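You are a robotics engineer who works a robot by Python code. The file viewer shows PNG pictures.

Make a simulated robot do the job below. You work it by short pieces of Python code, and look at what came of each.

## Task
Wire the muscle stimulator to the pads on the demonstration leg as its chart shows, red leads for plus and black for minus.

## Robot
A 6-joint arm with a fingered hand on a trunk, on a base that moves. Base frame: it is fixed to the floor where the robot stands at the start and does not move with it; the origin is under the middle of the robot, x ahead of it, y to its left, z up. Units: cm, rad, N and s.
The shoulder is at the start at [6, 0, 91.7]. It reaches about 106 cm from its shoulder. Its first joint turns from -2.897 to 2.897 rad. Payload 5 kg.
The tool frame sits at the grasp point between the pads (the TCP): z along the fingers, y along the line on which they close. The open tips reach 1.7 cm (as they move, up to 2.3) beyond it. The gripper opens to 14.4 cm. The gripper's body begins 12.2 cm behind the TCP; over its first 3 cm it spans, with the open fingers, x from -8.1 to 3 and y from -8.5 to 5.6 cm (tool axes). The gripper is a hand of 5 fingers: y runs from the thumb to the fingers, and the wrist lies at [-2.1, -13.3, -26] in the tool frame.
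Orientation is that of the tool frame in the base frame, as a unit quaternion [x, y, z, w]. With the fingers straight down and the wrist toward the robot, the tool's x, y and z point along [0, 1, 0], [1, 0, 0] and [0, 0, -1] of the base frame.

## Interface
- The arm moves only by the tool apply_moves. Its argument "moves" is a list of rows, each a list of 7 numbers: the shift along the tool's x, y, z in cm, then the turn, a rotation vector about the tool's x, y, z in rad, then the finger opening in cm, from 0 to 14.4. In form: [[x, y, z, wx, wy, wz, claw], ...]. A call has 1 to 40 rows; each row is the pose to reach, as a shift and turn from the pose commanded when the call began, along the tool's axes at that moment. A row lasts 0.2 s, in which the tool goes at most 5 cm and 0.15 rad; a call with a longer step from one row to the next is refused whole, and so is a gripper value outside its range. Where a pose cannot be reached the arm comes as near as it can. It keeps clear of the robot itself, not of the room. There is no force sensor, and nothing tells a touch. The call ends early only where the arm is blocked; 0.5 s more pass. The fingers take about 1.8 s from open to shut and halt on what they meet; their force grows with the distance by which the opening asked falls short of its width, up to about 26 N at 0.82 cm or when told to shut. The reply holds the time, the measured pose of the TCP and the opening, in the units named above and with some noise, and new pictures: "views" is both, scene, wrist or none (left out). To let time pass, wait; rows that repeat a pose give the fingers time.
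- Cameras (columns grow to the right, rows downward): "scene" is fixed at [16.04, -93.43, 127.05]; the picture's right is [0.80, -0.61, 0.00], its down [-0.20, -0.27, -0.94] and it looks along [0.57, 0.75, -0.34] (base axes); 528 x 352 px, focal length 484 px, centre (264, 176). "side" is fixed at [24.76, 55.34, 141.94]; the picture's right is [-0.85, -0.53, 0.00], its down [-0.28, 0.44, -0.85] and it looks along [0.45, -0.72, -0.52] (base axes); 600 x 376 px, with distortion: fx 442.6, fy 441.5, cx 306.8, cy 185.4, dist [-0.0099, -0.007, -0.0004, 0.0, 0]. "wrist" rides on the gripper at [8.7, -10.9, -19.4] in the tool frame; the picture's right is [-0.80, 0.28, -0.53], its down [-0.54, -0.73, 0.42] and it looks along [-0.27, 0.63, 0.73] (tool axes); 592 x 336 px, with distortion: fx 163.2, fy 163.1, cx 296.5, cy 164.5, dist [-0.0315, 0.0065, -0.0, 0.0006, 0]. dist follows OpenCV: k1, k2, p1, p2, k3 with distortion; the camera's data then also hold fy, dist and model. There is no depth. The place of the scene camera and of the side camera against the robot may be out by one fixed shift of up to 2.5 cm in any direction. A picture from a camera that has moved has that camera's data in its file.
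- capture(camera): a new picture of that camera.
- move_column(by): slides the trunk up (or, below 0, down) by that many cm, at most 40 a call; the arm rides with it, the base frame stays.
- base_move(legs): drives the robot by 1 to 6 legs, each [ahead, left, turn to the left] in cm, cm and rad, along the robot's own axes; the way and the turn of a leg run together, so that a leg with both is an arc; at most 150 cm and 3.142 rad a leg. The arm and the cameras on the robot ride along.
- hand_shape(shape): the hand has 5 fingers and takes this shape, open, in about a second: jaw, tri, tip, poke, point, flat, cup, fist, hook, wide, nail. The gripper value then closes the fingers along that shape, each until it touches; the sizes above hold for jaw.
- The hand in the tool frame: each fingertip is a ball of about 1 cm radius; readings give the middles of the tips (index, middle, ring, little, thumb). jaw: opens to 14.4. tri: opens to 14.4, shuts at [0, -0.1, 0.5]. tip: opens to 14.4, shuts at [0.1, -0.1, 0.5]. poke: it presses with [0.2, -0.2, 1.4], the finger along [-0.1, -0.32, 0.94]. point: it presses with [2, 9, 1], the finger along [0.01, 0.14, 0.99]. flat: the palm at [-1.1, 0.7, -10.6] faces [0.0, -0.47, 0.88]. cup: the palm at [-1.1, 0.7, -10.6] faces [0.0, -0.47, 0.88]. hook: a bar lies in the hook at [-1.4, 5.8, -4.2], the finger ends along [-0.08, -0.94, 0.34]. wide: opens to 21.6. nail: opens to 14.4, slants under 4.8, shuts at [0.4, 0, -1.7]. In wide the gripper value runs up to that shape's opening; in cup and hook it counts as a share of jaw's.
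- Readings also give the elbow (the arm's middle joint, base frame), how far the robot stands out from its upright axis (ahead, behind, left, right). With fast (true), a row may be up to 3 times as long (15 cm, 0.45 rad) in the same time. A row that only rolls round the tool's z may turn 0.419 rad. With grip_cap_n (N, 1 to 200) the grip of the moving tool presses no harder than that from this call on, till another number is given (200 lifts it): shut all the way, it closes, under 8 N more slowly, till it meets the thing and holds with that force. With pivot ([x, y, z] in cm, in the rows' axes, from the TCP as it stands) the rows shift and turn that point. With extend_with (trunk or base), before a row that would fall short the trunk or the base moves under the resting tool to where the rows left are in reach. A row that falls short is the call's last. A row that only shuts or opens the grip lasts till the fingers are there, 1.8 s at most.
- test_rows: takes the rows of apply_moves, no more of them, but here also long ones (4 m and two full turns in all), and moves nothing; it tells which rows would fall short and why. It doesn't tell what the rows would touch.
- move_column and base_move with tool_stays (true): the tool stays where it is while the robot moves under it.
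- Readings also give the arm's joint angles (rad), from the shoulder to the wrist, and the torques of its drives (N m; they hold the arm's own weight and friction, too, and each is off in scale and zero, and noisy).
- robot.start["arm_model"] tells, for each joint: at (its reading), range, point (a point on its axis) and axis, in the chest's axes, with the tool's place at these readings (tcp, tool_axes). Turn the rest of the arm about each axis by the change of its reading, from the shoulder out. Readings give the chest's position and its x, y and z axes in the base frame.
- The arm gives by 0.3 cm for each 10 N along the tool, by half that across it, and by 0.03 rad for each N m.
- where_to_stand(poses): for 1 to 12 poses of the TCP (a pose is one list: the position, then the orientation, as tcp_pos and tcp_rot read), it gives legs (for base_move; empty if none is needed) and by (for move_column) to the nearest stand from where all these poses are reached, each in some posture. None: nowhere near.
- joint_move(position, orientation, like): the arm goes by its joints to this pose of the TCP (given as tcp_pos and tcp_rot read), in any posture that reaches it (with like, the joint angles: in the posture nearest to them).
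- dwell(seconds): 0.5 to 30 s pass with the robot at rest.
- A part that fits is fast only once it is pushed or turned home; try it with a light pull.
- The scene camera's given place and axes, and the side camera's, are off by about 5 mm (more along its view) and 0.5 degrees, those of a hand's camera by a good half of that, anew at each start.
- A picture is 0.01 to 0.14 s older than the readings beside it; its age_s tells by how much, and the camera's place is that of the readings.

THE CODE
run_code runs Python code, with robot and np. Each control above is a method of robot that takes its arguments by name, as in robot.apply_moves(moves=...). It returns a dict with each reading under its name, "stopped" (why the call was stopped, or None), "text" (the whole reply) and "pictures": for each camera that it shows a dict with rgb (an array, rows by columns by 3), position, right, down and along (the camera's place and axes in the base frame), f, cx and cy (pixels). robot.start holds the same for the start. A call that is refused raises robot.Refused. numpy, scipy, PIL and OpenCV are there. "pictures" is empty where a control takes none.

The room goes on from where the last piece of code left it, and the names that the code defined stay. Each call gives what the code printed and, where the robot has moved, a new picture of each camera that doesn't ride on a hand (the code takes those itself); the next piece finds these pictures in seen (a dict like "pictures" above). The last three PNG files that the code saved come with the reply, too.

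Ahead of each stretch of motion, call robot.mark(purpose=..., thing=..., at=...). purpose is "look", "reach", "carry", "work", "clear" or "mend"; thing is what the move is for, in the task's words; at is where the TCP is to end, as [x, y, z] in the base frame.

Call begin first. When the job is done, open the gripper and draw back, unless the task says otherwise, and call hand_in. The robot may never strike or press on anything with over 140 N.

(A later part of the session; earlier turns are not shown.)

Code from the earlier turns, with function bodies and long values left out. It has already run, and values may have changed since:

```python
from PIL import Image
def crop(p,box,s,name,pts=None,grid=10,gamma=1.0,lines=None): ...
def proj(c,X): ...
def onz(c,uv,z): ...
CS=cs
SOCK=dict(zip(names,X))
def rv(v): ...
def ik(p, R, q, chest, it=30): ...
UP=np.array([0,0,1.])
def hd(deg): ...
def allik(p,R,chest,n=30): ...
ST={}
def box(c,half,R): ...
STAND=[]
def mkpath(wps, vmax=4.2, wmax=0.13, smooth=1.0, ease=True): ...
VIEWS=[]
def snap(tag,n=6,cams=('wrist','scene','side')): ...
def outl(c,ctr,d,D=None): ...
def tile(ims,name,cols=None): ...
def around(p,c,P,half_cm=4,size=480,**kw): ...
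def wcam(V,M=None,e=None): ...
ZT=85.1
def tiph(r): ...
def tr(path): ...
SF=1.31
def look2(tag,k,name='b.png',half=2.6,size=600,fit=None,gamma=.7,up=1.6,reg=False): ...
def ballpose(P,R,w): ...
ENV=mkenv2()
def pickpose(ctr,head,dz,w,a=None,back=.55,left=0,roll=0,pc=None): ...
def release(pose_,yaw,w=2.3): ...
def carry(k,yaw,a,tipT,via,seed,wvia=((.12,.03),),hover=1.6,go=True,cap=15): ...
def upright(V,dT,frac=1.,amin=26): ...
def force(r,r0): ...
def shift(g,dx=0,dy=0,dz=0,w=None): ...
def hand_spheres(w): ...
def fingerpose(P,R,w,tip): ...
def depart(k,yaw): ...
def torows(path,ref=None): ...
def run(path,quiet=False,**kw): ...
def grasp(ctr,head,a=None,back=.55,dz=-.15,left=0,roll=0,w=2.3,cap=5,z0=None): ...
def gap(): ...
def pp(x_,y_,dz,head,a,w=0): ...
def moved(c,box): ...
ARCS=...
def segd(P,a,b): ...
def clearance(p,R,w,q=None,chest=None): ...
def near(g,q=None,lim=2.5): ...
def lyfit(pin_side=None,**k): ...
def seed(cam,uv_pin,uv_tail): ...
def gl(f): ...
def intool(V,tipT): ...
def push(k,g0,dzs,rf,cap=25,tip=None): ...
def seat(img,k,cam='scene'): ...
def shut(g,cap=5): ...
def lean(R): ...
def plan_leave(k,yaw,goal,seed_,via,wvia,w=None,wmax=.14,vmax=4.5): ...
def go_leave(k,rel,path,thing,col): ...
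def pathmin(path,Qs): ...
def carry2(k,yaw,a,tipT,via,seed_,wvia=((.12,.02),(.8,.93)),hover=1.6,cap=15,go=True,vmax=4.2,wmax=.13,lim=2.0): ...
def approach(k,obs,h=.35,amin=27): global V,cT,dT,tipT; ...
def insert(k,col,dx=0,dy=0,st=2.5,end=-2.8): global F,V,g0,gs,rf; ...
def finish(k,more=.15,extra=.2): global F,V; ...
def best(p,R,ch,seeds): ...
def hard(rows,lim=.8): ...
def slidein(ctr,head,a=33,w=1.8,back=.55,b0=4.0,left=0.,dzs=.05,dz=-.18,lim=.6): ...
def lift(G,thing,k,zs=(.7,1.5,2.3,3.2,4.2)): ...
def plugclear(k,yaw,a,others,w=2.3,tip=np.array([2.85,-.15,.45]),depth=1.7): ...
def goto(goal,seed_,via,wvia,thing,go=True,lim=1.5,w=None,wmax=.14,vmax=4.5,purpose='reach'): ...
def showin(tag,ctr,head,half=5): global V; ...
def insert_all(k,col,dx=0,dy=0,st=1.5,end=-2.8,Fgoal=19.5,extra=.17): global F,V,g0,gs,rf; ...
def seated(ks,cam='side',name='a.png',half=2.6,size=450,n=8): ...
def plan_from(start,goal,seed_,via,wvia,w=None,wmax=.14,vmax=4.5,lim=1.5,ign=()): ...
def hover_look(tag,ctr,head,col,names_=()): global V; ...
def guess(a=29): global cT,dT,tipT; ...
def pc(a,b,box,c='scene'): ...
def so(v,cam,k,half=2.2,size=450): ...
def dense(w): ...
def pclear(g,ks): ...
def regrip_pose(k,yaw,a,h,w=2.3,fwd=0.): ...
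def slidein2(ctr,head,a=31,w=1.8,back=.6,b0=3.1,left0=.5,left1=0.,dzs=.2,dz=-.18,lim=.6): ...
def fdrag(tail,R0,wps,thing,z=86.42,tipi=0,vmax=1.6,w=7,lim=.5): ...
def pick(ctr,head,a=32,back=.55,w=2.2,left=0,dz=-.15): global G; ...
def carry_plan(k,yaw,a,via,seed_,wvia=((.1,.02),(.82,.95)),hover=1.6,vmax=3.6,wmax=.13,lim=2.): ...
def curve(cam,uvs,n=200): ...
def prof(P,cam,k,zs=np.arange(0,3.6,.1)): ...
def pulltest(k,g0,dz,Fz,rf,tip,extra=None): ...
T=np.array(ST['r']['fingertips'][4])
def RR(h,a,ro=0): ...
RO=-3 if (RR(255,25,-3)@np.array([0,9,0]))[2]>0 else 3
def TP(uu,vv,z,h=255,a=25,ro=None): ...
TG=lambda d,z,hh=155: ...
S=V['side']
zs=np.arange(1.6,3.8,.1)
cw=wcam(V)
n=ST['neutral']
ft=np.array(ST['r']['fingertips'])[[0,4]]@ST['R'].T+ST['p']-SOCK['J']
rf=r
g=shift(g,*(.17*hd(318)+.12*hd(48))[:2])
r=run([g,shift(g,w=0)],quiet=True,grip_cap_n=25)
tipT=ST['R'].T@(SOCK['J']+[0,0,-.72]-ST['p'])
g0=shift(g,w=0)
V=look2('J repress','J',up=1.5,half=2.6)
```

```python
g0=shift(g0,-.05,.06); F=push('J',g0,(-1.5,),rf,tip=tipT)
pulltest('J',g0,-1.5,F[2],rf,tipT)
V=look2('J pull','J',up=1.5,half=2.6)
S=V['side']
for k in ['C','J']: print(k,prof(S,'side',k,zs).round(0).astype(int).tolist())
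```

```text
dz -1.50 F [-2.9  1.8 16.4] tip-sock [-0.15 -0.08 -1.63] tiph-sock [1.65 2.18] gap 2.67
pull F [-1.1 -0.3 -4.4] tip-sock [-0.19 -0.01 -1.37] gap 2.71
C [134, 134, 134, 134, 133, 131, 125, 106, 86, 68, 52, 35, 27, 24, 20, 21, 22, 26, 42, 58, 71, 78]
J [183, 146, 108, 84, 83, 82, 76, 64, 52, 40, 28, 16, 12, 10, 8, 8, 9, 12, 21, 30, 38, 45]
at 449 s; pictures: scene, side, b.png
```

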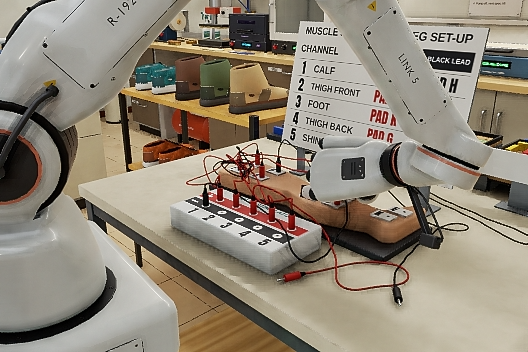

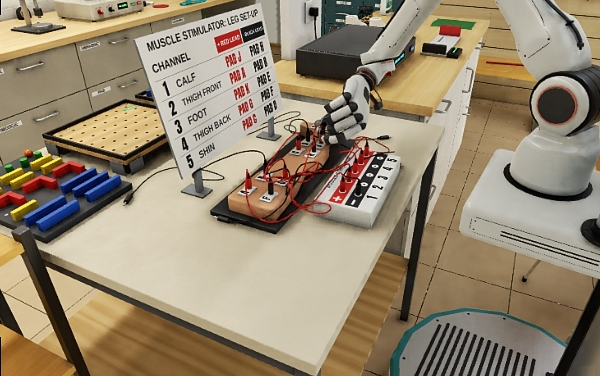

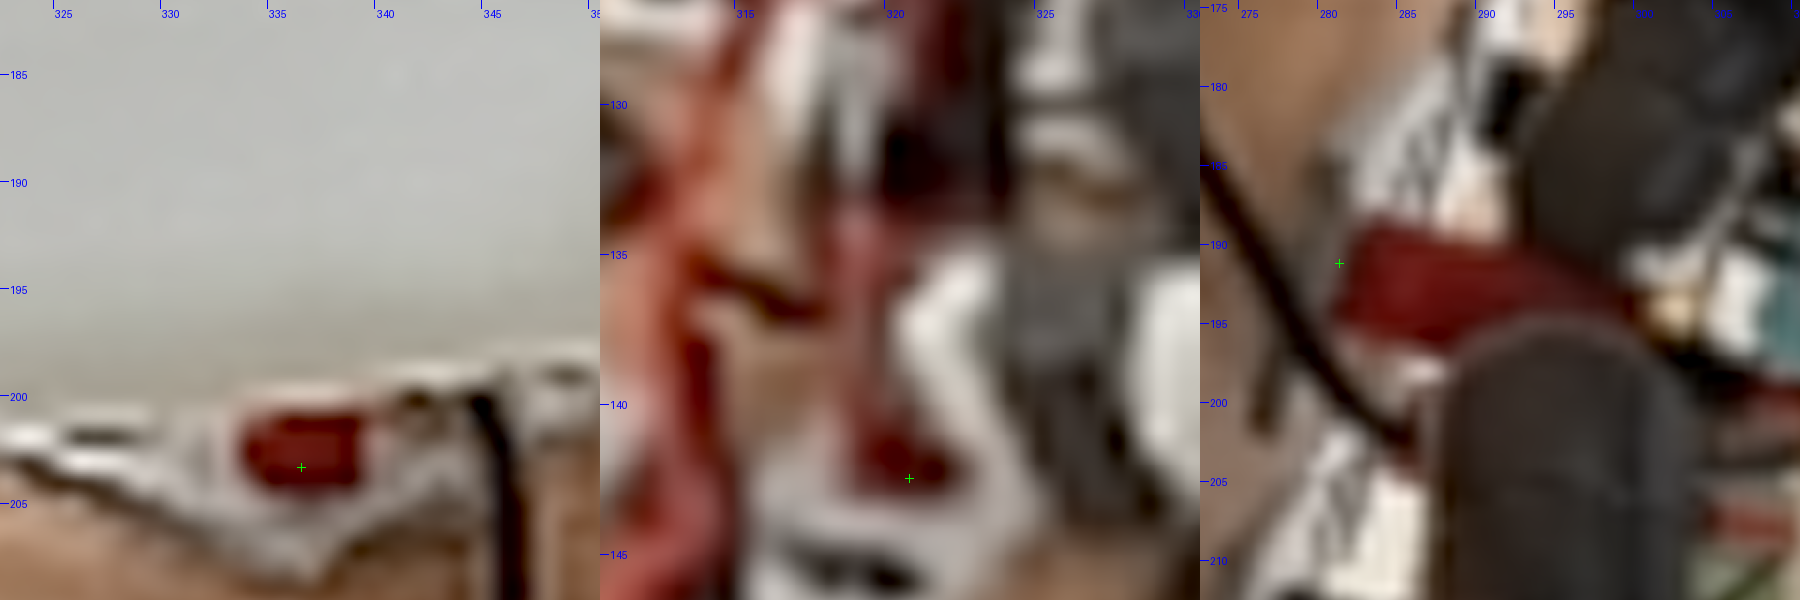

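```python
STAND.append('J')
for k in ['chart','postR','footR','postL','footL','peg','blocks','plate','toe','leg','blue']:
    b=ENV[k]; print(k,b[0].round(1),b[1],[(b[0]+b[2]@(b[1]*np.array([sx,sy,-1]))).round(1).tolist() for sx in (-1,1) for sy in (-1,1)])
crop(V['scene'],(340,150,528,330),6,'a.png',gamma=.85,grid=10)
crop(V['side'],(220,90,410,170),8,'b.png',gamma=.85,grid=10)
for t_ in VIEWS[-30:]: print(t_.get('tag'),end='; ')
```

```text
chart [ 97.6 -21.8 106.6] [ 0.6 23.2 15.3] [[96.8, -45.2, 91.6], [91.6, 0.9, 91.6], [97.9, -45.1, 91.4], [92.8, 1.0, 91.4]]
postR [ 97.5 -38.4  89.2] [1.  1.2 4.3] [[96.6, -39.7, 84.9], [96.4, -37.3, 84.9], [98.6, -39.5, 84.9], [98.4, -37.1, 84.9]]
footR [ 97.5 -38.4  85.2] [3.2 2.2 0.4] [[94.6, -40.9, 84.8], [94.1, -36.6, 84.8], [100.9, -40.2, 84.8], [100.4, -35.9, 84.8]]
postL [93.5 -4.2 89.2] [1.  1.2 4.3] [[92.6, -5.5, 84.9], [92.4, -3.1, 84.9], [94.6, -5.3, 84.9], [94.4, -2.9, 84.9]]
footL [93.7 -4.2 85.2] [3.2 2.2 0.4] [[90.8, -6.7, 84.8], [90.3, -2.4, 84.8], [97.1, -6.0, 84.8], [96.6, -1.7, 84.8]]
peg [128.  -14.4  88.2] [15.  15.   3.3] [[114.7, -30.9, 84.9], [111.5, -1.1, 84.9], [144.5, -27.7, 84.9], [141.3, 2.1, 84.9]]
blocks [119.3  15.7  85.6] [12.5 12.3  0.7] [[108.2, 2.2, 84.9], [105.6, 26.6, 84.9], [133.0, 4.8, 84.9], [130.4, 29.2, 84.9]]
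plate [ 79.5 -23.2  85.5] [ 8.7 24.   0.6] [[73.5, -48.0, 84.9], [68.2, -0.3, 84.9], [90.8, -46.1, 84.9], [85.5, 1.6, 84.9]]
toe [ 85.  -43.4  87.7] [5.  3.5 2.7] [[80.4, -47.4, 85.0], [79.6, -40.5, 85.0], [90.4, -46.3, 85.0], [89.6, -39.4, 85.0]]
leg [ 78.5 -23.9  87.7] [ 6.3 22.5  2.7] [[74.7, -47.0, 85.0], [69.8, -2.2, 85.0], [87.2, -45.6, 85.0], [82.3, -0.8, 85.0]]
blue [119.5  15.7  87. ] [10.8 11.   1.6] [[109.9, 3.6, 85.4], [107.6, 25.5, 85.4], [131.4, 5.9, 85.4], [129.1, 27.8, 85.4]]
RB1 lifted; RB1 mid; RB1 mid2; RB1 mid3; R5 hover; R5 near; R5 in; R5 pull; RE2 hover; RE2 in; RE2 lifted; R3 hover; R3 near; R3 in; R3 pull; RD2 hover; RD2 thumb down; RD2 sweep1; RD2 sweep2; RD2 sweep3; RD2 hover2; RD2 lifted; RD2 lifted; J high; J near; J in; J pull; J regrip; J repress; J pull;
at 449 s; pictures: a.png, b.png
```

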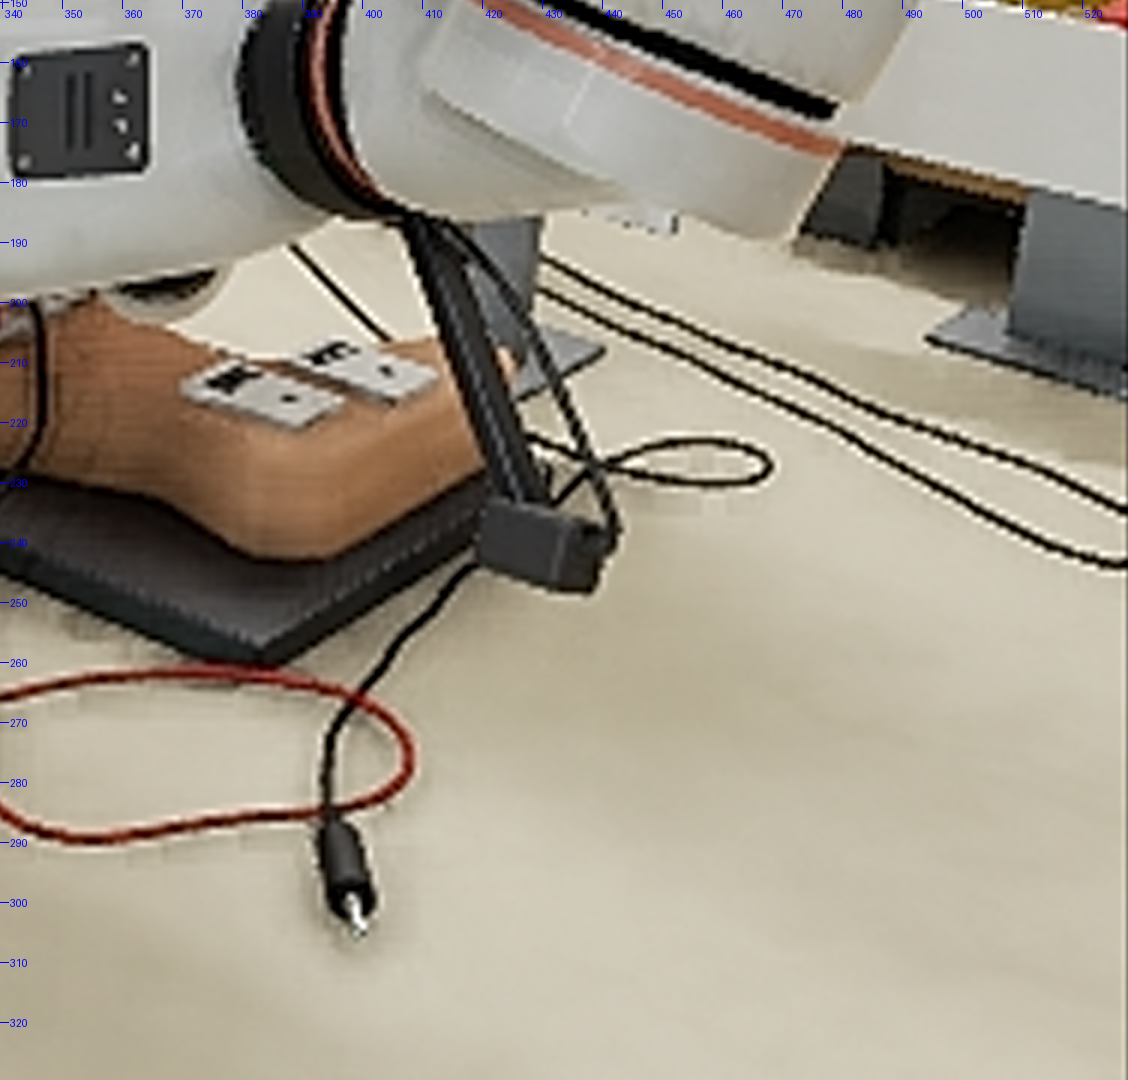

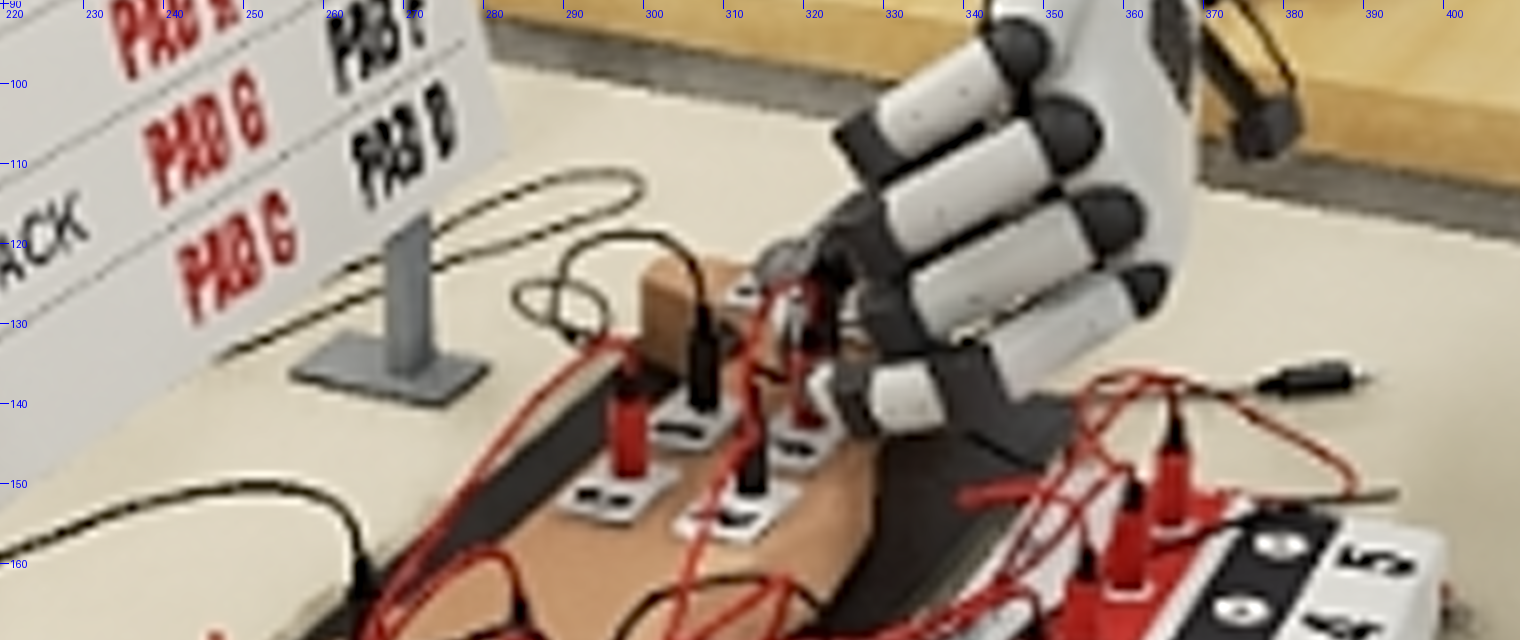

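```python
def topdown(P,c,x0,x1,y0,y1,z=85.05,s=12,gamma=.8):
    from scipy.ndimage import map_coordinates as mc
    X,Y=np.meshgrid(np.arange(x1,x0,-1/s),np.arange(y1,y0,-1/s),indexing='ij')
    uv=proj(c,np.c_[X.ravel(),Y.ravel(),np.full(X.size,z)])
    im=np.stack([mc(P['img'][...,j].astype(float),[uv[:,1],uv[:,0]],order=1).reshape(X.shape) for j in range(3)],-1)
    im=Image.fromarray((255*(np.clip(im,0,255)/255)**gamma).astype(np.uint8))
    from PIL import ImageDraw
    d=ImageDraw.Draw(im)
    for x in range(int(np.ceil(x0/5)*5),int(x1)+1,5):
        d.text((2,(x1-x)*s-5),str(x),fill=(0,0,255))
        for y in range(int(np.ceil(y0/5)*5),int(y1)+1,5): d.ellipse([(y1-y)*s-1.5,(x1-x)*s-1.5,(y1-y)*s+1.5,(x1-x)*s+1.5],fill=(0,160,255))
    for y in range(int(np.ceil(y0/5)*5),int(y1)+1,5): d.text(((y1-y)*s-6,2),str(y),fill=(0,0,255))
    return im
Vc=[t_ for t_ in VIEWS if t_.get('tag')=='RD2 lifted'][-1]
tile([topdown(Vc['scene'],CS['scene'],50,125,-75,-18),topdown(V['side'],CS['side'],50,125,-75,-18)],'a.png')
Image.fromarray(np.clip(V['wrist']['img'],0,255).astype(np.uint8)).resize((1776,1008),Image.BICUBIC).save('b.png')
crop(Vc['scene'],(380,160,450,210),14,'c.png',gamma=.8,grid=5)
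```

```text
at 449 s; pictures: a.png, b.png, c.png
```

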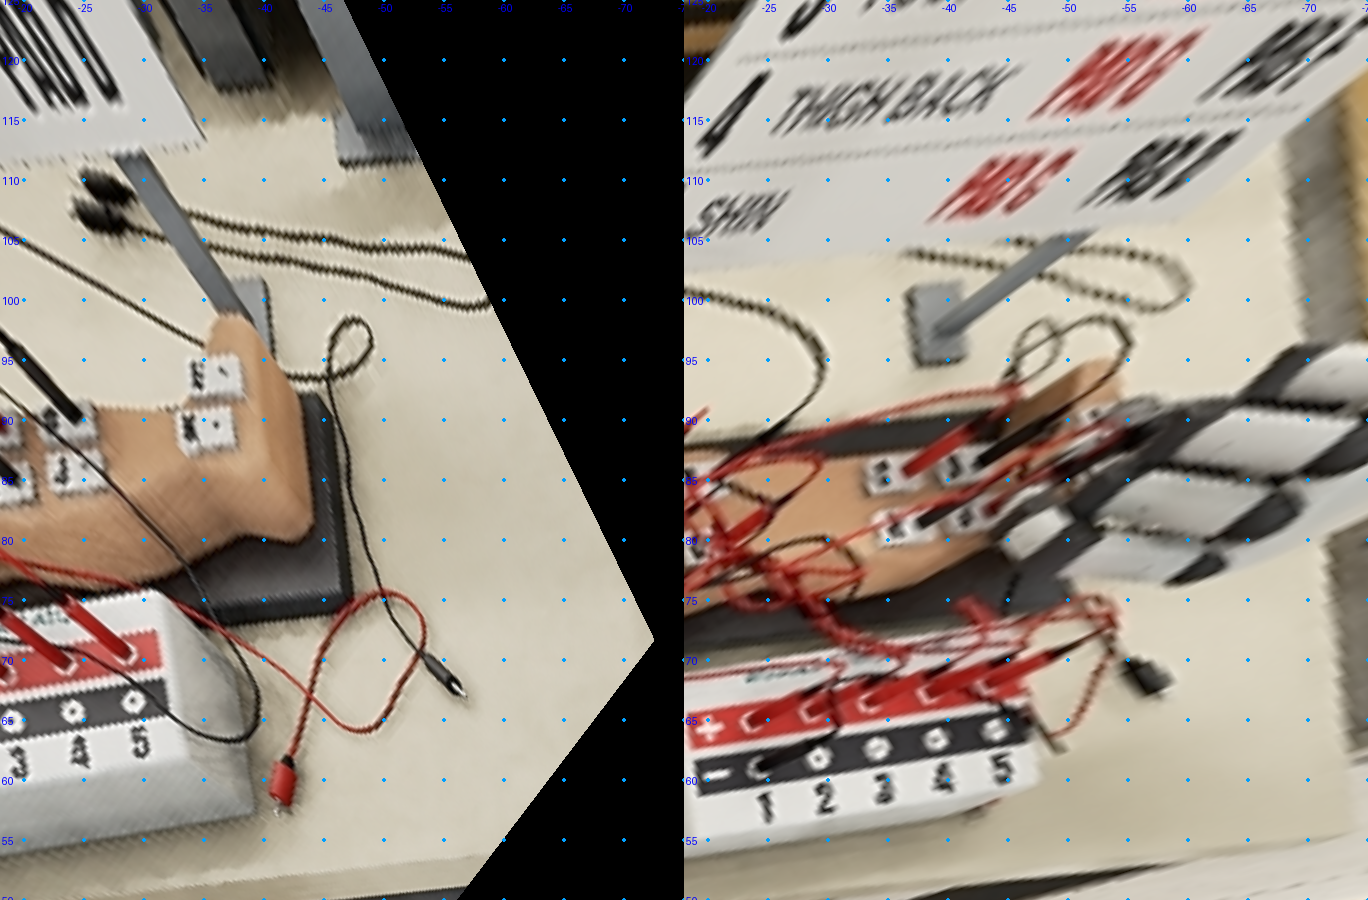

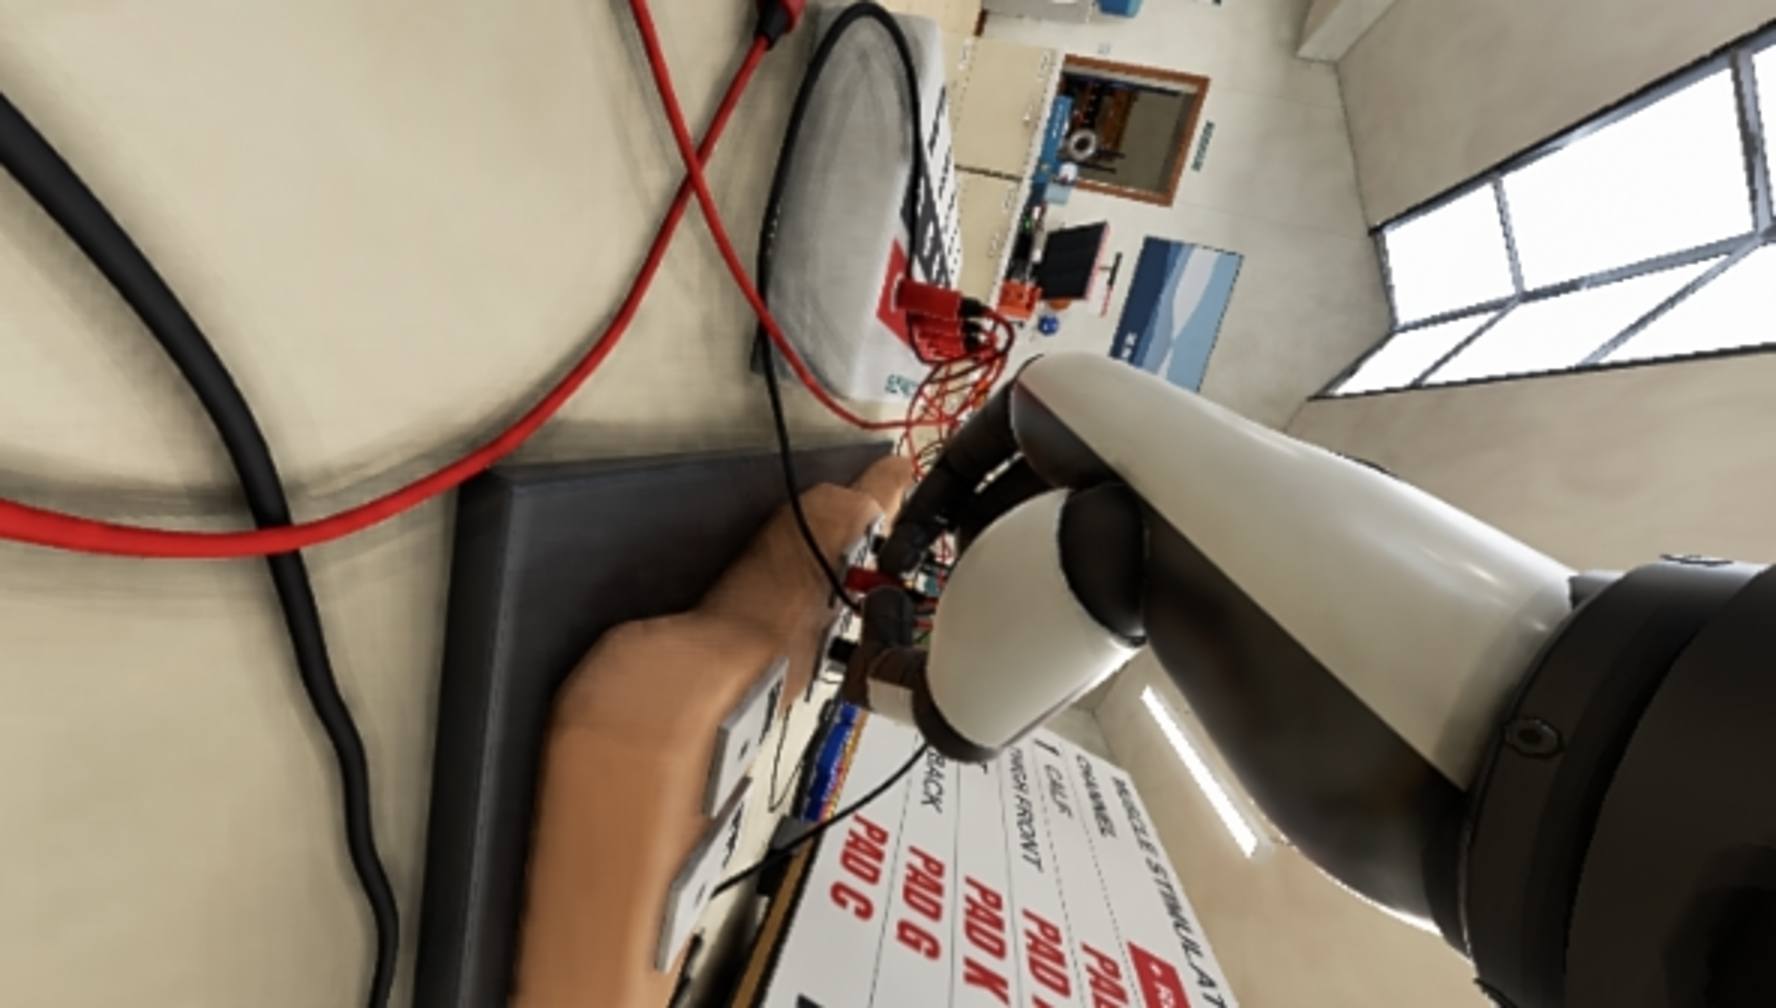

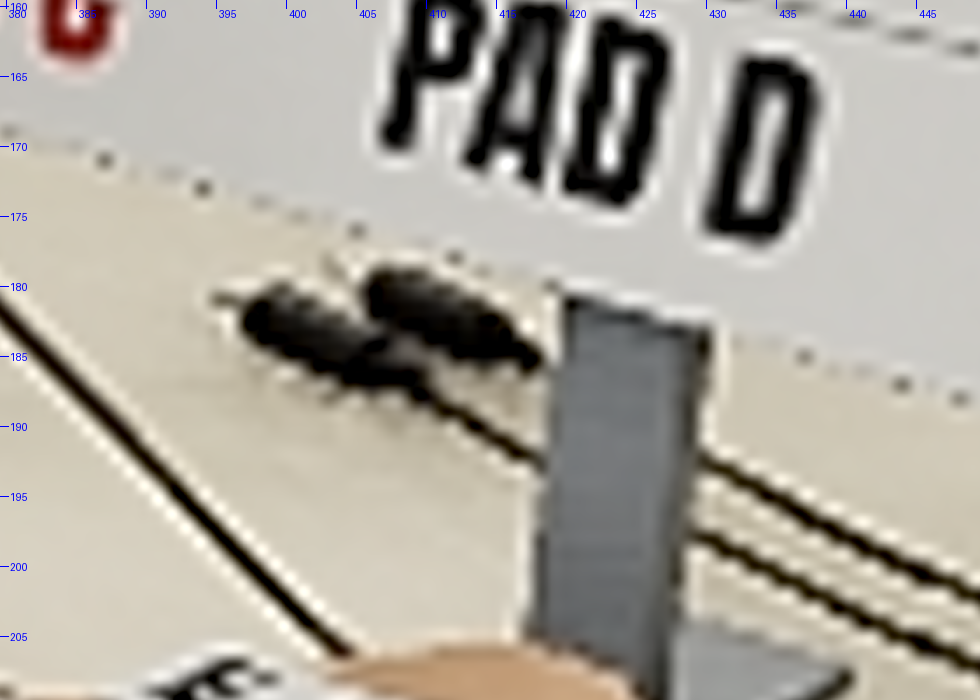

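```python
print(ENV['counter'])
ENV['sign2']=box([114.5,-55,97],[1.5,16,12],ENV['chart'][2]@np.eye(3) if False else rv([0,0,.11]))
ARCS['H']=[(76.04,-28.7,94),(77,-29.5,95.5),(78.2,-32.5,93),(77.5,-36,91),(73,-41,87.5),(66,-43.5,88)]
ARCS['J']=[(76.9,-33.9,94),(76.5,-32,96),(74,-22,96),(70,-10,95)]
ARCS['D']=[(80.6,-33.2,94),(81.5,-34,96),(86,-38,94.5),(91,-42,89),(95,-46,86),(97,-48,86.5)]
ARCS['tangle']=[(62,-6,91),(66,-5,92),(70,-8,95),(68,-11,98),(74,-8,95)]
for hh in (0,20,40):
  for P in ([101.8,-57,86.4],[101,-67,86.4],[62,-71,86.4]):
    g=fingerpose(P,RR(hh,25,RO),7,T); print(hh,P,near(g,None,5),[np.round(q,2).tolist() for q in allik(g[0],g[1],ST['chest'],12)])
print(ST['q'])
for hh in (15,30):
    g=pickpose([88.8,-54,85.5],hh,-.15,2.1,a=31); print('pick',hh,near(g,None,3),[np.round(q,2).tolist() for q in allik(g[0],g[1],ST['chest'],12)])
```

```text
(array([ 110.   , -105.4  ,   70.159]), array([48., 30., 22.]), array([[ 0.995, -0.105,  0.   ],
       [ 0.105,  0.995,  0.   ],
       [ 0.   ,  0.   ,  1.   ]]))
0 [101.8, -57, 86.4] {'chart': (2.9, 27)} [[0.14, 0.9, 0.0, 1.32, -1.32, 0.83, 2.15], [0.14, 0.9, 0.0, 1.32, 2.25, -0.83, -0.55]]
0 [101, -67, 86.4] {'counter': (-1.3, 1)} [[0.29, 0.94, 0.0, 1.25, -1.27, 0.72, 2.05], [0.29, 0.94, 0.0, 1.25, 2.24, -0.72, -0.72]]
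0 [62, -71, 86.4] {'counter': (-1.2, 1)} [[0.75, 0.28, 0.0, 2.44, 0.73, -0.49, 0.42], [0.75, 0.28, 0.0, 2.44, -2.66, 0.49, -2.97]]
20 [101.8, -57, 86.4] {'chart': (3.6, 27)} [[0.23, 0.86, 0.0, 1.4, 2.05, -0.45, -0.85], [0.23, 0.86, 0.0, 1.4, -1.32, 0.45, 2.06]]
20 [101, -67, 86.4] {'counter': (-2.2, 19)} [[0.38, 0.92, 0.0, 1.29, -1.12, 0.35, 1.8], [0.38, 0.92, 0.0, 1.29, 2.2, -0.35, -1.17]]
20 [62, -71, 86.4] {'counter': (-2.1, 19)} [[0.9, 0.31, 0.0, 2.38, 2.69, 0.43, -2.43], [0.91, 0.31, 0.0, 2.38, -0.23, -0.43, 0.93]]
40 [101.8, -57, 86.4] {} [[0.31, 0.88, 0.0, 1.36, 2.66, -0.13, -1.93], [0.31, 0.88, 0.0, 1.36, -0.54, 0.13, 1.15]]
40 [101, -67, 86.4] {'counter': (-2.8, 16)} [[0.46, 0.96, 0.0, 1.21, 0.26, 0.2, 0.22], [0.46, 0.96, 0.0, 1.21, -2.79, -0.2, -2.82]]
40 [62, -71, 86.4] {'counter': (-2.7, 16)} [[1.01, 0.39, 0.0, 2.26, -1.01, -0.55, 1.42], [1.01, 0.39, 0.0, 2.26, 1.85, 0.55, -2.01]]
[ 0.389  0.668  0.     1.829 -1.553 -1.754 -0.112]
pick 15 {'plate': (1.7, 8), 'leg': (2.1, 10), 'toe': (1.1, 9)} [[0.15, 0.58, 0.0, 2.03, 1.25, -0.51, 0.24], [0.15, 0.58, 0.0, 2.03, -2.15, 0.51, 3.12]]
pick 30 {'plate': (2.4, 8), 'leg': (3.0, 8), 'toe': (1.9, 8)} [[0.27, 0.57, 0.0, 2.05, -2.8, 0.36, -2.74], [0.27, 0.57, 0.0, 2.05, 0.53, -0.36, 0.58]]
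at 449 s; pictures: none, as the robot has not moved
```

```python
TI=np.array([-.03,4.5,.37])
for hh in (60,90,120,150,180):
 for a in (10,25):
  out=[]
  for P in ([101.8,-57,86.4],[101,-66.8,86.4],[82,-69,86.4],[62,-71,86.4]):
    g=fingerpose(P,RR(hh,a,-RO),7,TI); qs=[q for q in allik(g[0],g[1],ST['chest'],8) if q[5]<0]
    out.append((near(g,qs[0] if qs else None,3),[np.round(q[[3,4,5,6]],1).tolist() for q in qs]))
  print(hh,a,out)
```

```text
60 10 [({}, [[1.5, -3.1, -0.4, -2.7]]), ({'counter': (2.8, 14)}, [[1.3, -2.8, -0.4, -3.1]]), ({'counter': (2.6, 14)}, [[2.0, -2.1, -0.3, 2.2]]), ({}, [[2.4, -1.6, -0.5, 1.6]])]
60 25 [({}, [[1.5, -2.1, -0.4, 2.7]]), ({'counter': (1.1, 21)}, [[1.4, -2.1, -0.5, 2.7]]), ({'counter': (1.0, 21)}, [[1.9, -1.6, -0.6, 2.0]]), ({'counter': (2.7, 16)}, [[2.3, -1.6, -0.8, 1.7]])]
90 10 [({}, [[1.3, -2.3, -0.7, 2.5]]), ({'counter': (0.5, 14)}, [[1.1, -2.3, -0.9, 2.5]]), ({'counter': (0.3, 14)}, [[1.7, -2.0, -0.8, 2.0]]), ({'counter': (0.4, 14)}, [[2.1, -1.9, -0.9, 1.6]])]
90 25 [({}, [[1.1, -2.0, -1.0, 2.5]]), ({'counter': (-0.7, 14)}, [[0.8, -2.0, -1.2, 2.6]]), ({'counter': (-0.9, 14)}, [[1.5, -1.9, -1.1, 2.1]]), ({'counter': (-0.8, 14)}, [[1.9, -1.9, -1.2, 1.9]])]
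120 10 [({}, [[0.7, -2.1, -1.3, 2.3]]), ({'counter': (0.2, 14)}, []), ({'counter': (0.0, 14)}, [[1.3, -2.1, -1.3, 1.9]]), ({'counter': (0.1, 14)}, [[1.8, -2.1, -1.3, 1.5]])]
120 25 [({}, []), ({'counter': (-1.0, 13)}, []), ({'counter': (-1.2, 13)}, [[1.0, -1.9, -1.7, 2.3]]), ({'counter': (-1.1, 13)}, [[1.5, -2.1, -1.6, 1.9]])]
150 10 [({}, []), ({'counter': (-0.1, 9)}, []), ({'counter': (-0.3, 9)}, [[0.8, -2.0, -1.8, 1.9]]), ({'counter': (0.2, 9)}, [[1.5, -2.2, -1.6, 1.5]])]
150 25 [({'sign2': (2.9, 21)}, []), ({'counter': (-0.9, 9)}, []), ({'counter': (-1.1, 9)}, []), ({'counter': (-1.0, 9)}, [[1.2, -2.1, -2.0, 1.9]])]
180 10 [({'sign2': (1.5, 22)}, []), ({'counter': (-1.6, 8)}, []), ({'counter': (-1.8, 8)}, []), ({'counter': (-1.7, 8)}, [[1.3, -2.3, -1.9, 1.3]])]
180 25 [({'sign2': (-3.2, 25)}, []), ({'counter': (-1.6, 8), 'sign2': (0.5, 22)}, []), ({'counter': (-1.8, 8)}, []), ({'counter': (-1.7, 8)}, [[1.0, -2.2, -2.2, 1.7]])]
at 449 s; pictures: none, as the robot has not moved
```

```python
R0=RR(80,14,-RO); print((R0@np.array([0,-9,0]))[2])
goal=fingerpose([101.8,-56.5,89.5],R0,7,TI)
qs=[q for q in allik(goal[0],goal[1],ST['chest'],10) if q[5]<0]; print(np.round(qs,2))
n=ST['neutral']; rel=[n]+release(n,48)
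path=plan_from(rel[-1],goal,qs[0],[(.14,(75,-37,98.5)),(.42,(80,-47,104)),(.7,(91,-55,101)),(.9,(96.5,-56,95))],((.12,.02),(.86,.97)),w=[(.3,2.3),(.7,7)],ign=('arcH','arcJ','arcR3'),lim=1.5)
if path and tr(rel+path):
    r=go_leave('pad J',rel,path,'loop of the spare black lead','red')
    V=snap('KC hover',4); cw=wcam(V)
    b=ENV['counter']; ed=[b[0]+b[2]@np.array([x_,30,22]) for x_ in np.arange(-48,10,4)]
    crop(V['wrist'],(0,0,592,336),3,'a.png',gamma=.9,grid=50,pts=proj(cw,np.array(ed)))
    topdown(V['wrist'],cw,75,120,-80,-25,s=16).save('b.png')
```

```text
0.47102360618649447
[[ 0.38  0.78  0.    1.35 -2.34 -0.62  2.7 ]]
rows 24 margin [2.42 1.28 0.66 0.52 1.09 0.3 ] q6 [-1.77 -0.62] qend [ 0.38  0.78  0.    1.35 -2.34 -0.62  2.7 ]
  near: {'table': (3.31, 0, 23), 'plugJ': (1.95, 0, 0), 'arcR5': (3.1, 3, 0), 'arcJ': (2.06, 0, 0)}
every row is in reach
gap 4.55
t 456.4 tcp [97.37, -55.87, 90.28] err [-0.01 -0.09  0.18] open 7.0 q [0.39, 0.78, 0.0, 1.36, -2.33, -0.63, 2.69] tau2 -39.2 tips [-0.05, 4.55, 0.44] [0.01, -4.58, 0.25]
at 456 s; pictures: scene, side, a.png, b.png
```

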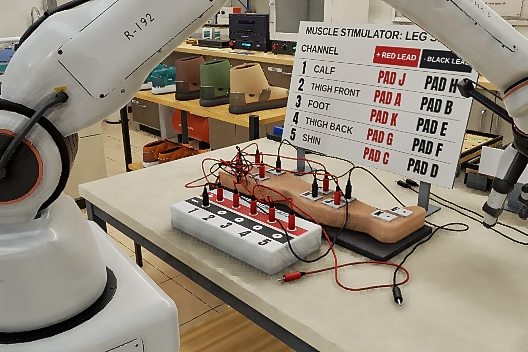

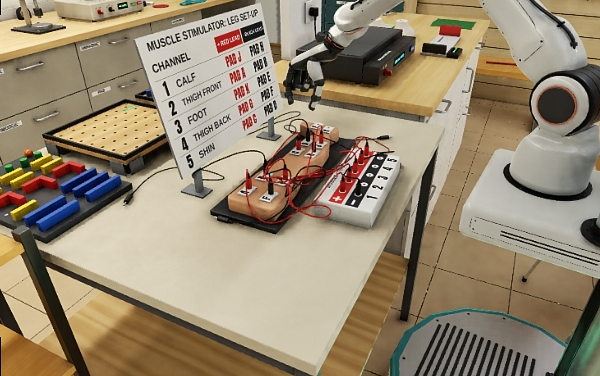

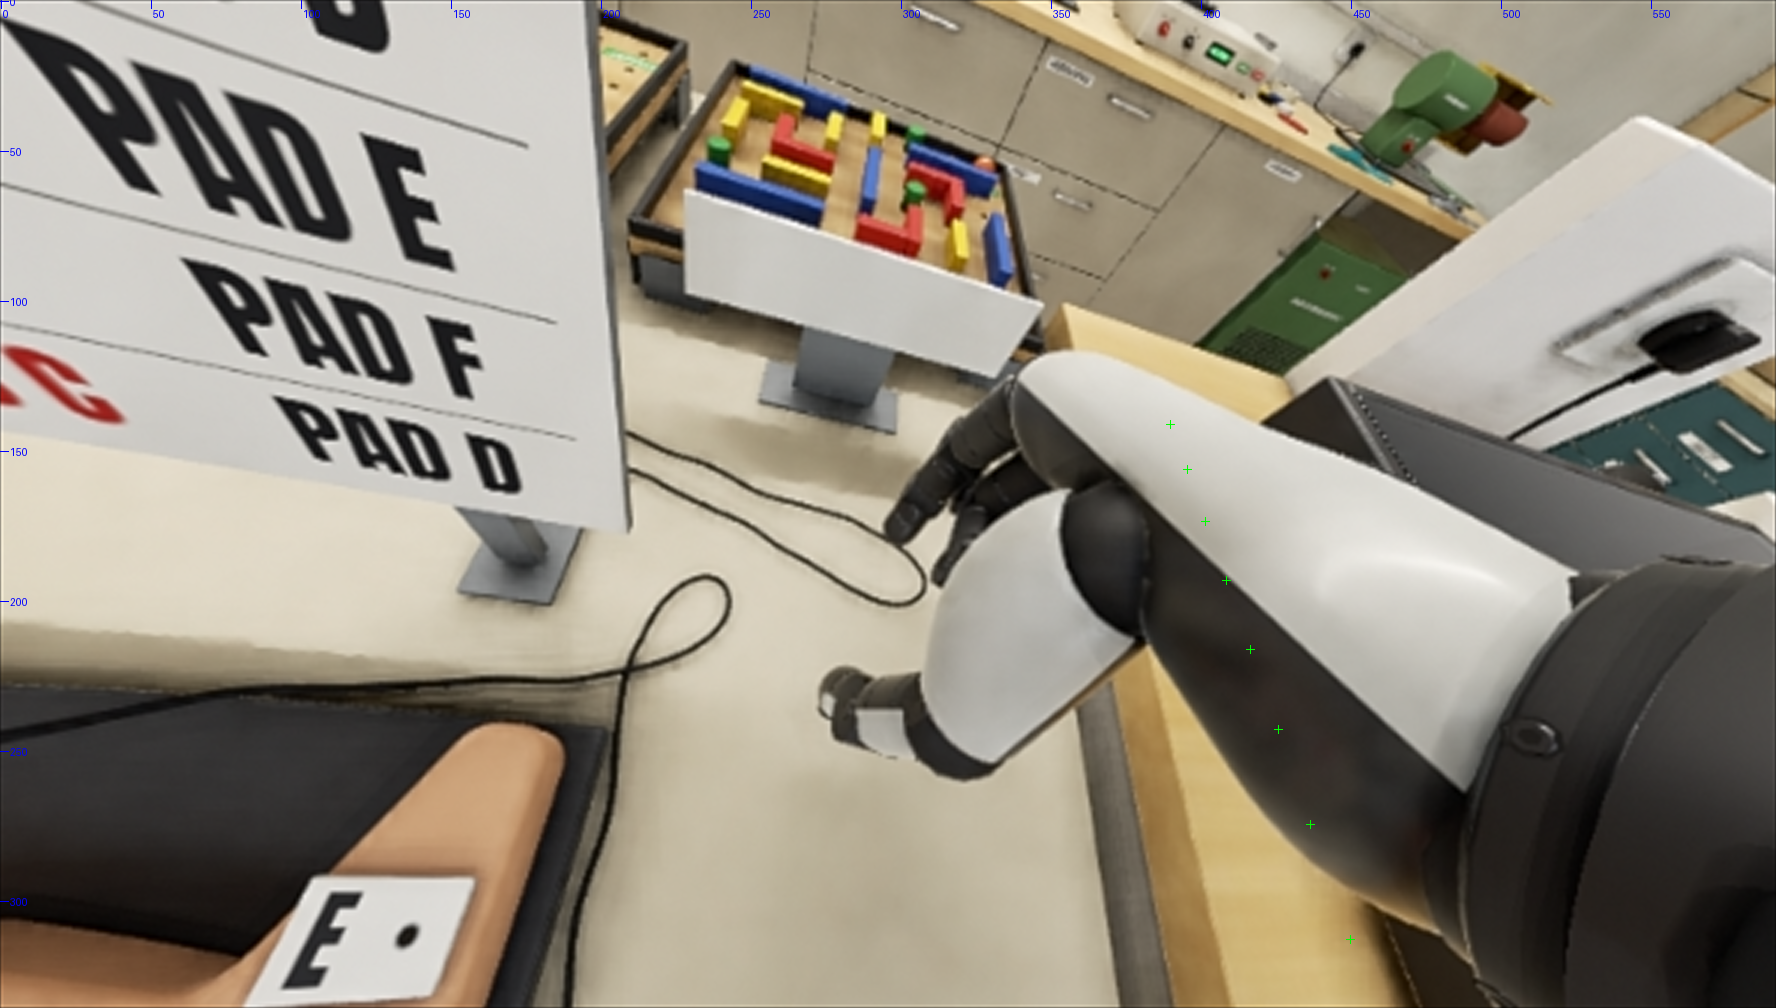

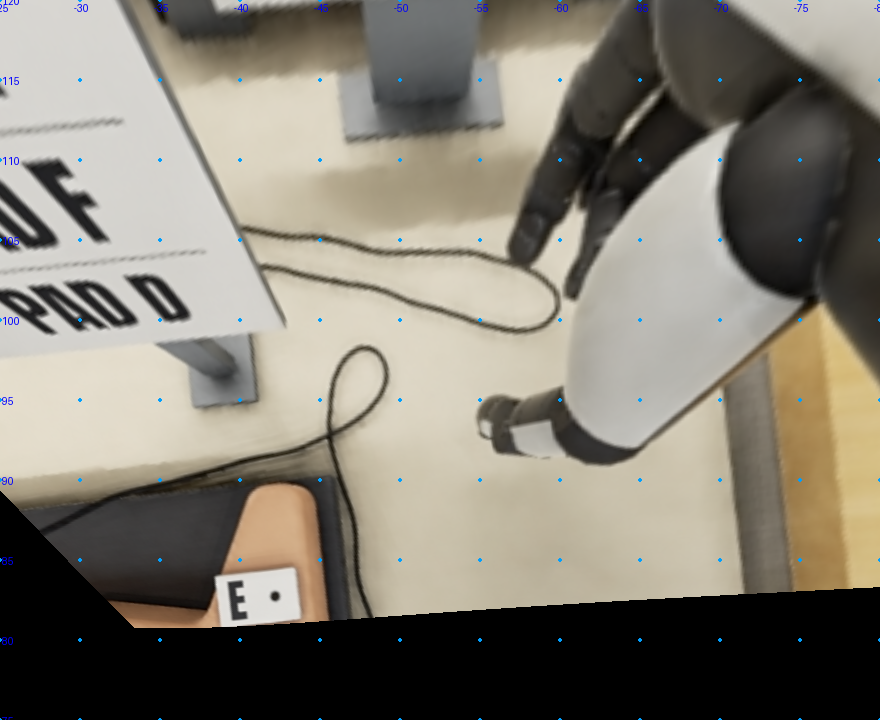

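```python
crop(V['side'],(270,50,470,170),6,'a.png',gamma=.9,grid=10)
crop(V['wrist'],(330,80,480,336),4,'b.png',gamma=.9,grid=10)
print(cw['C'])
```

```text
[ 88.401 -50.898 111.546]
at 456 s; pictures: a.png, b.png
```

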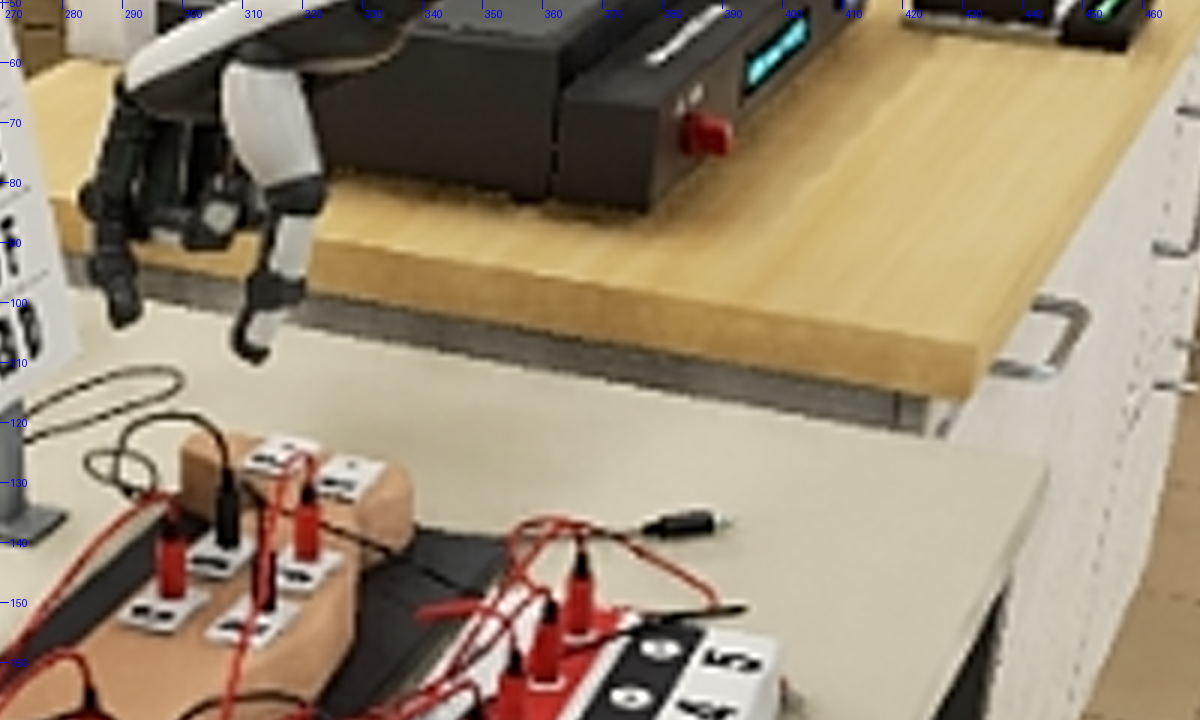

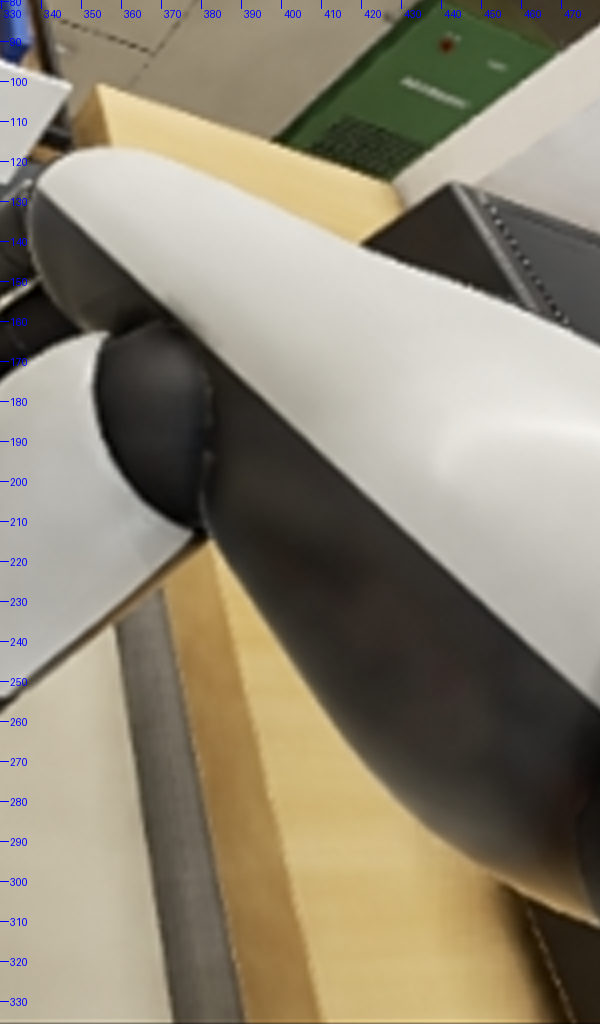

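```python
sd_top=[(278,82.5),(330,90.3),(432,107.2)]; wr_top=[(382.5,215),(395,275),(411,335),(354.5,101)]
sd_low=[(280,91),(330,99),(431,116)]; wr_low=[(370,227),(391,335)]
for z in (87,88,89,90,91,92):
    a=np.array([onz(CS['side'],np.array(x,float),z) for x in sd_top]); b=np.array([onz(cw,np.array(x,float),z) for x in wr_top])
    print(z,'side y at x=90: %.1f'%np.polyval(np.polyfit(a[:,0],a[:,1],1),90),'wrist %.1f'%np.polyval(np.polyfit(b[:,0],b[:,1],1),90), a[:,:2].round(1).tolist(), b[:,:2].round(1).tolist())
print('table edge',[onz(cw,np.array(x,float),ZT).round(1).tolist() for x in [(359,237),(373,335)]],[onz(CS['side'],np.array(x,float),ZT).round(1).tolist() for x in [(282,98),(330,106),(444,126.5)]])
for z in (89,90,91): print('device',z,[onz(CS['side'],np.array(x,float),z).round(1).tolist() for x in [(326,78),(377,84.5)]])
```

```text
87 side y at x=90: -79.5 wrist -75.4 [[120.5, -75.9], [99.5, -78.8], [62.8, -82.5]] [[100.0, -74.5], [90.5, -75.1], [83.6, -76.2], [134.3, -71.0]]
88 side y at x=90: -76.9 wrist -74.4 [[118.7, -73.4], [98.1, -76.3], [62.1, -79.9]] [[99.6, -73.5], [90.4, -74.1], [83.8, -75.2], [132.4, -70.2]]
89 side y at x=90: -74.2 wrist -73.4 [[116.9, -71.0], [96.7, -73.8], [61.4, -77.4]] [[99.1, -72.5], [90.3, -73.1], [84.0, -74.1], [130.6, -69.3]]
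90 side y at x=90: -71.6 wrist -72.4 [[115.2, -68.6], [95.4, -71.3], [60.7, -74.8]] [[98.6, -71.6], [90.2, -72.1], [84.2, -73.1], [128.7, -68.5]]
91 side y at x=90: -69.0 wrist -71.4 [[113.4, -66.1], [94.0, -68.8], [60.0, -72.2]] [[98.1, -70.6], [90.1, -71.2], [84.4, -72.1], [126.8, -67.7]]
92 side y at x=90: -66.3 wrist -70.4 [[111.6, -63.7], [92.6, -66.3], [59.3, -69.7]] [[97.7, -69.7], [90.1, -70.2], [84.6, -71.0], [125.0, -66.9]]
table edge [[95.7, -70.4, 84.9], [82.9, -71.6, 84.9]] [[113.0, -67.6, 84.9], [94.5, -70.1, 84.9], [55.8, -74.0, 84.9]]
device 89 [[104.7, -84.9, 89.0], [85.4, -88.2, 89.0]]
device 90 [[103.2, -82.2, 90.0], [84.3, -85.5, 90.0]]
device 91 [[101.7, -79.5, 91.0], [83.1, -82.7, 91.0]]
at 456 s; pictures: none, as the robot has not moved
```

```python
Rc=rv([0,0,np.radians(6.1)]); ENV['counter']=box(np.array([61,-75.9,89.6])+Rc@np.array([35,-30,-20]),[35,30,20],Rc)
ENV['device']=box(np.array([84,-85,89.6])+Rc@np.array([18,-15,5.5]),[19,15,5.5],Rc)
ENV['sign2']=box([113.5,-51.5,91],[2.5,12,7],Rc)
TI=np.array(ST['r']['fingertips'][0]); off=(ST['p']-ST['cp'])*.6; off[2]=0; rf=ST['r']
def IP(x,y,z,h=82,a=8): return fingerpose(np.array([x,y,z])-off,RR(h,a,-RO),7,TI)
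z=86.3
down=[IP(101.7,-56.7,88.2,81,12),IP(101.7,-56.9,87.1,82,10),IP(101.7,-57,86.6,82,9),IP(101.7,-57,86.35,82,8)]
way=mkpath([down[-1],IP(101.5,-63,z),IP(100,-67.2,z),IP(94,-68.2,z),IP(82,-69.4,z,80)],vmax=2.0)
way2=mkpath([way[-1],IP(62,-71.4,z,76)],vmax=2.2)
q=ST['q']; m={}
for g_ in down+way+way2:
    q,e_=ik(g_[0],g_[1],q,ST['chest'],20)
    for k,v_ in clearance(*g_,q,ST['chest']).items(): m[k]=min(m.get(k,99),v_[0])
    if e_>.05: print('ik',e_)
print({k:round(v_,1) for k,v_ in m.items() if v_<4},q.round(2)); tr(down+way+way2)
robot.mark(purpose='work',thing='spare black lead drawn out from behind the chart',at=way2[-1][0].tolist())
r=run(down); print(tiph(r),force(r,rf).round(1))
```

```text
{'table': np.float64(0.2), 'counter': np.float64(0.8)} [ 1.05  0.29  0.    2.25 -1.83 -0.64  1.56]
every row is in reach
t 457.5 tcp [97.15, -56.41, 87.18] err [-0.08 -0.08  0.15] open 7.0 q [0.36, 0.8, 0.0, 1.37, -2.44, -0.53, 2.66] tau2 -39.4 tips [-0.05, 4.55, 0.44] [0.01, -4.58, 0.25]
[86.519 87.155] [-0.4  1.2  0.8]
at 458 s; pictures: scene, side
```

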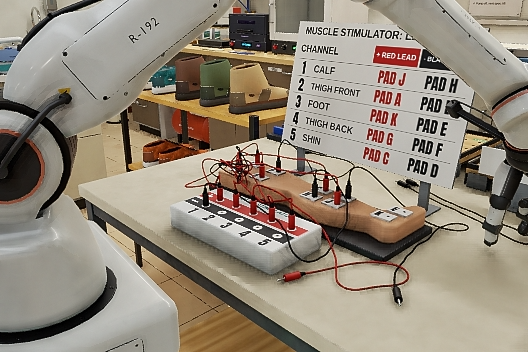

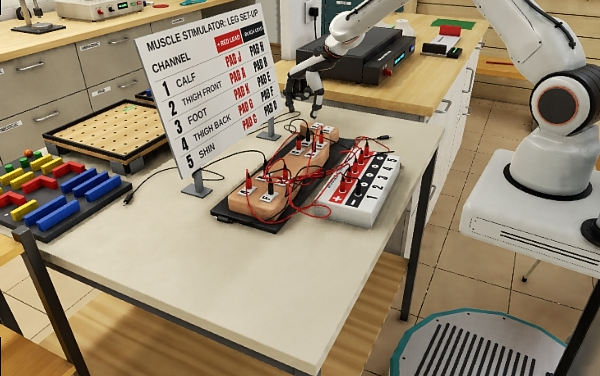

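```python
way=[shift(g_,dz=-.06) for g_ in way]
r=run(way); print(tiph(r),force(r,rf).round(1))
V=snap('KC drag1',4); cw=wcam(V)
tile([topdown(V['wrist'],cw,65,115,-76,-25,s=14),topdown(V['scene'],CS['scene'],65,115,-76,-25,s=14)],'b.png')
```

```text
t 461.2 tcp [77.46, -68.71, 87.1] err [-0.09 -0.14  0.18] open 7.0 q [0.71, 0.54, 0.0, 1.83, -2.02, -0.56, 1.98] tau2 -30.9 tips [-0.05, 4.55, 0.44] [0.01, -4.58, 0.25]
[86.455 87.058] [-0.9 -3.4  8. ]
at 461 s; pictures: scene, side, b.png
```

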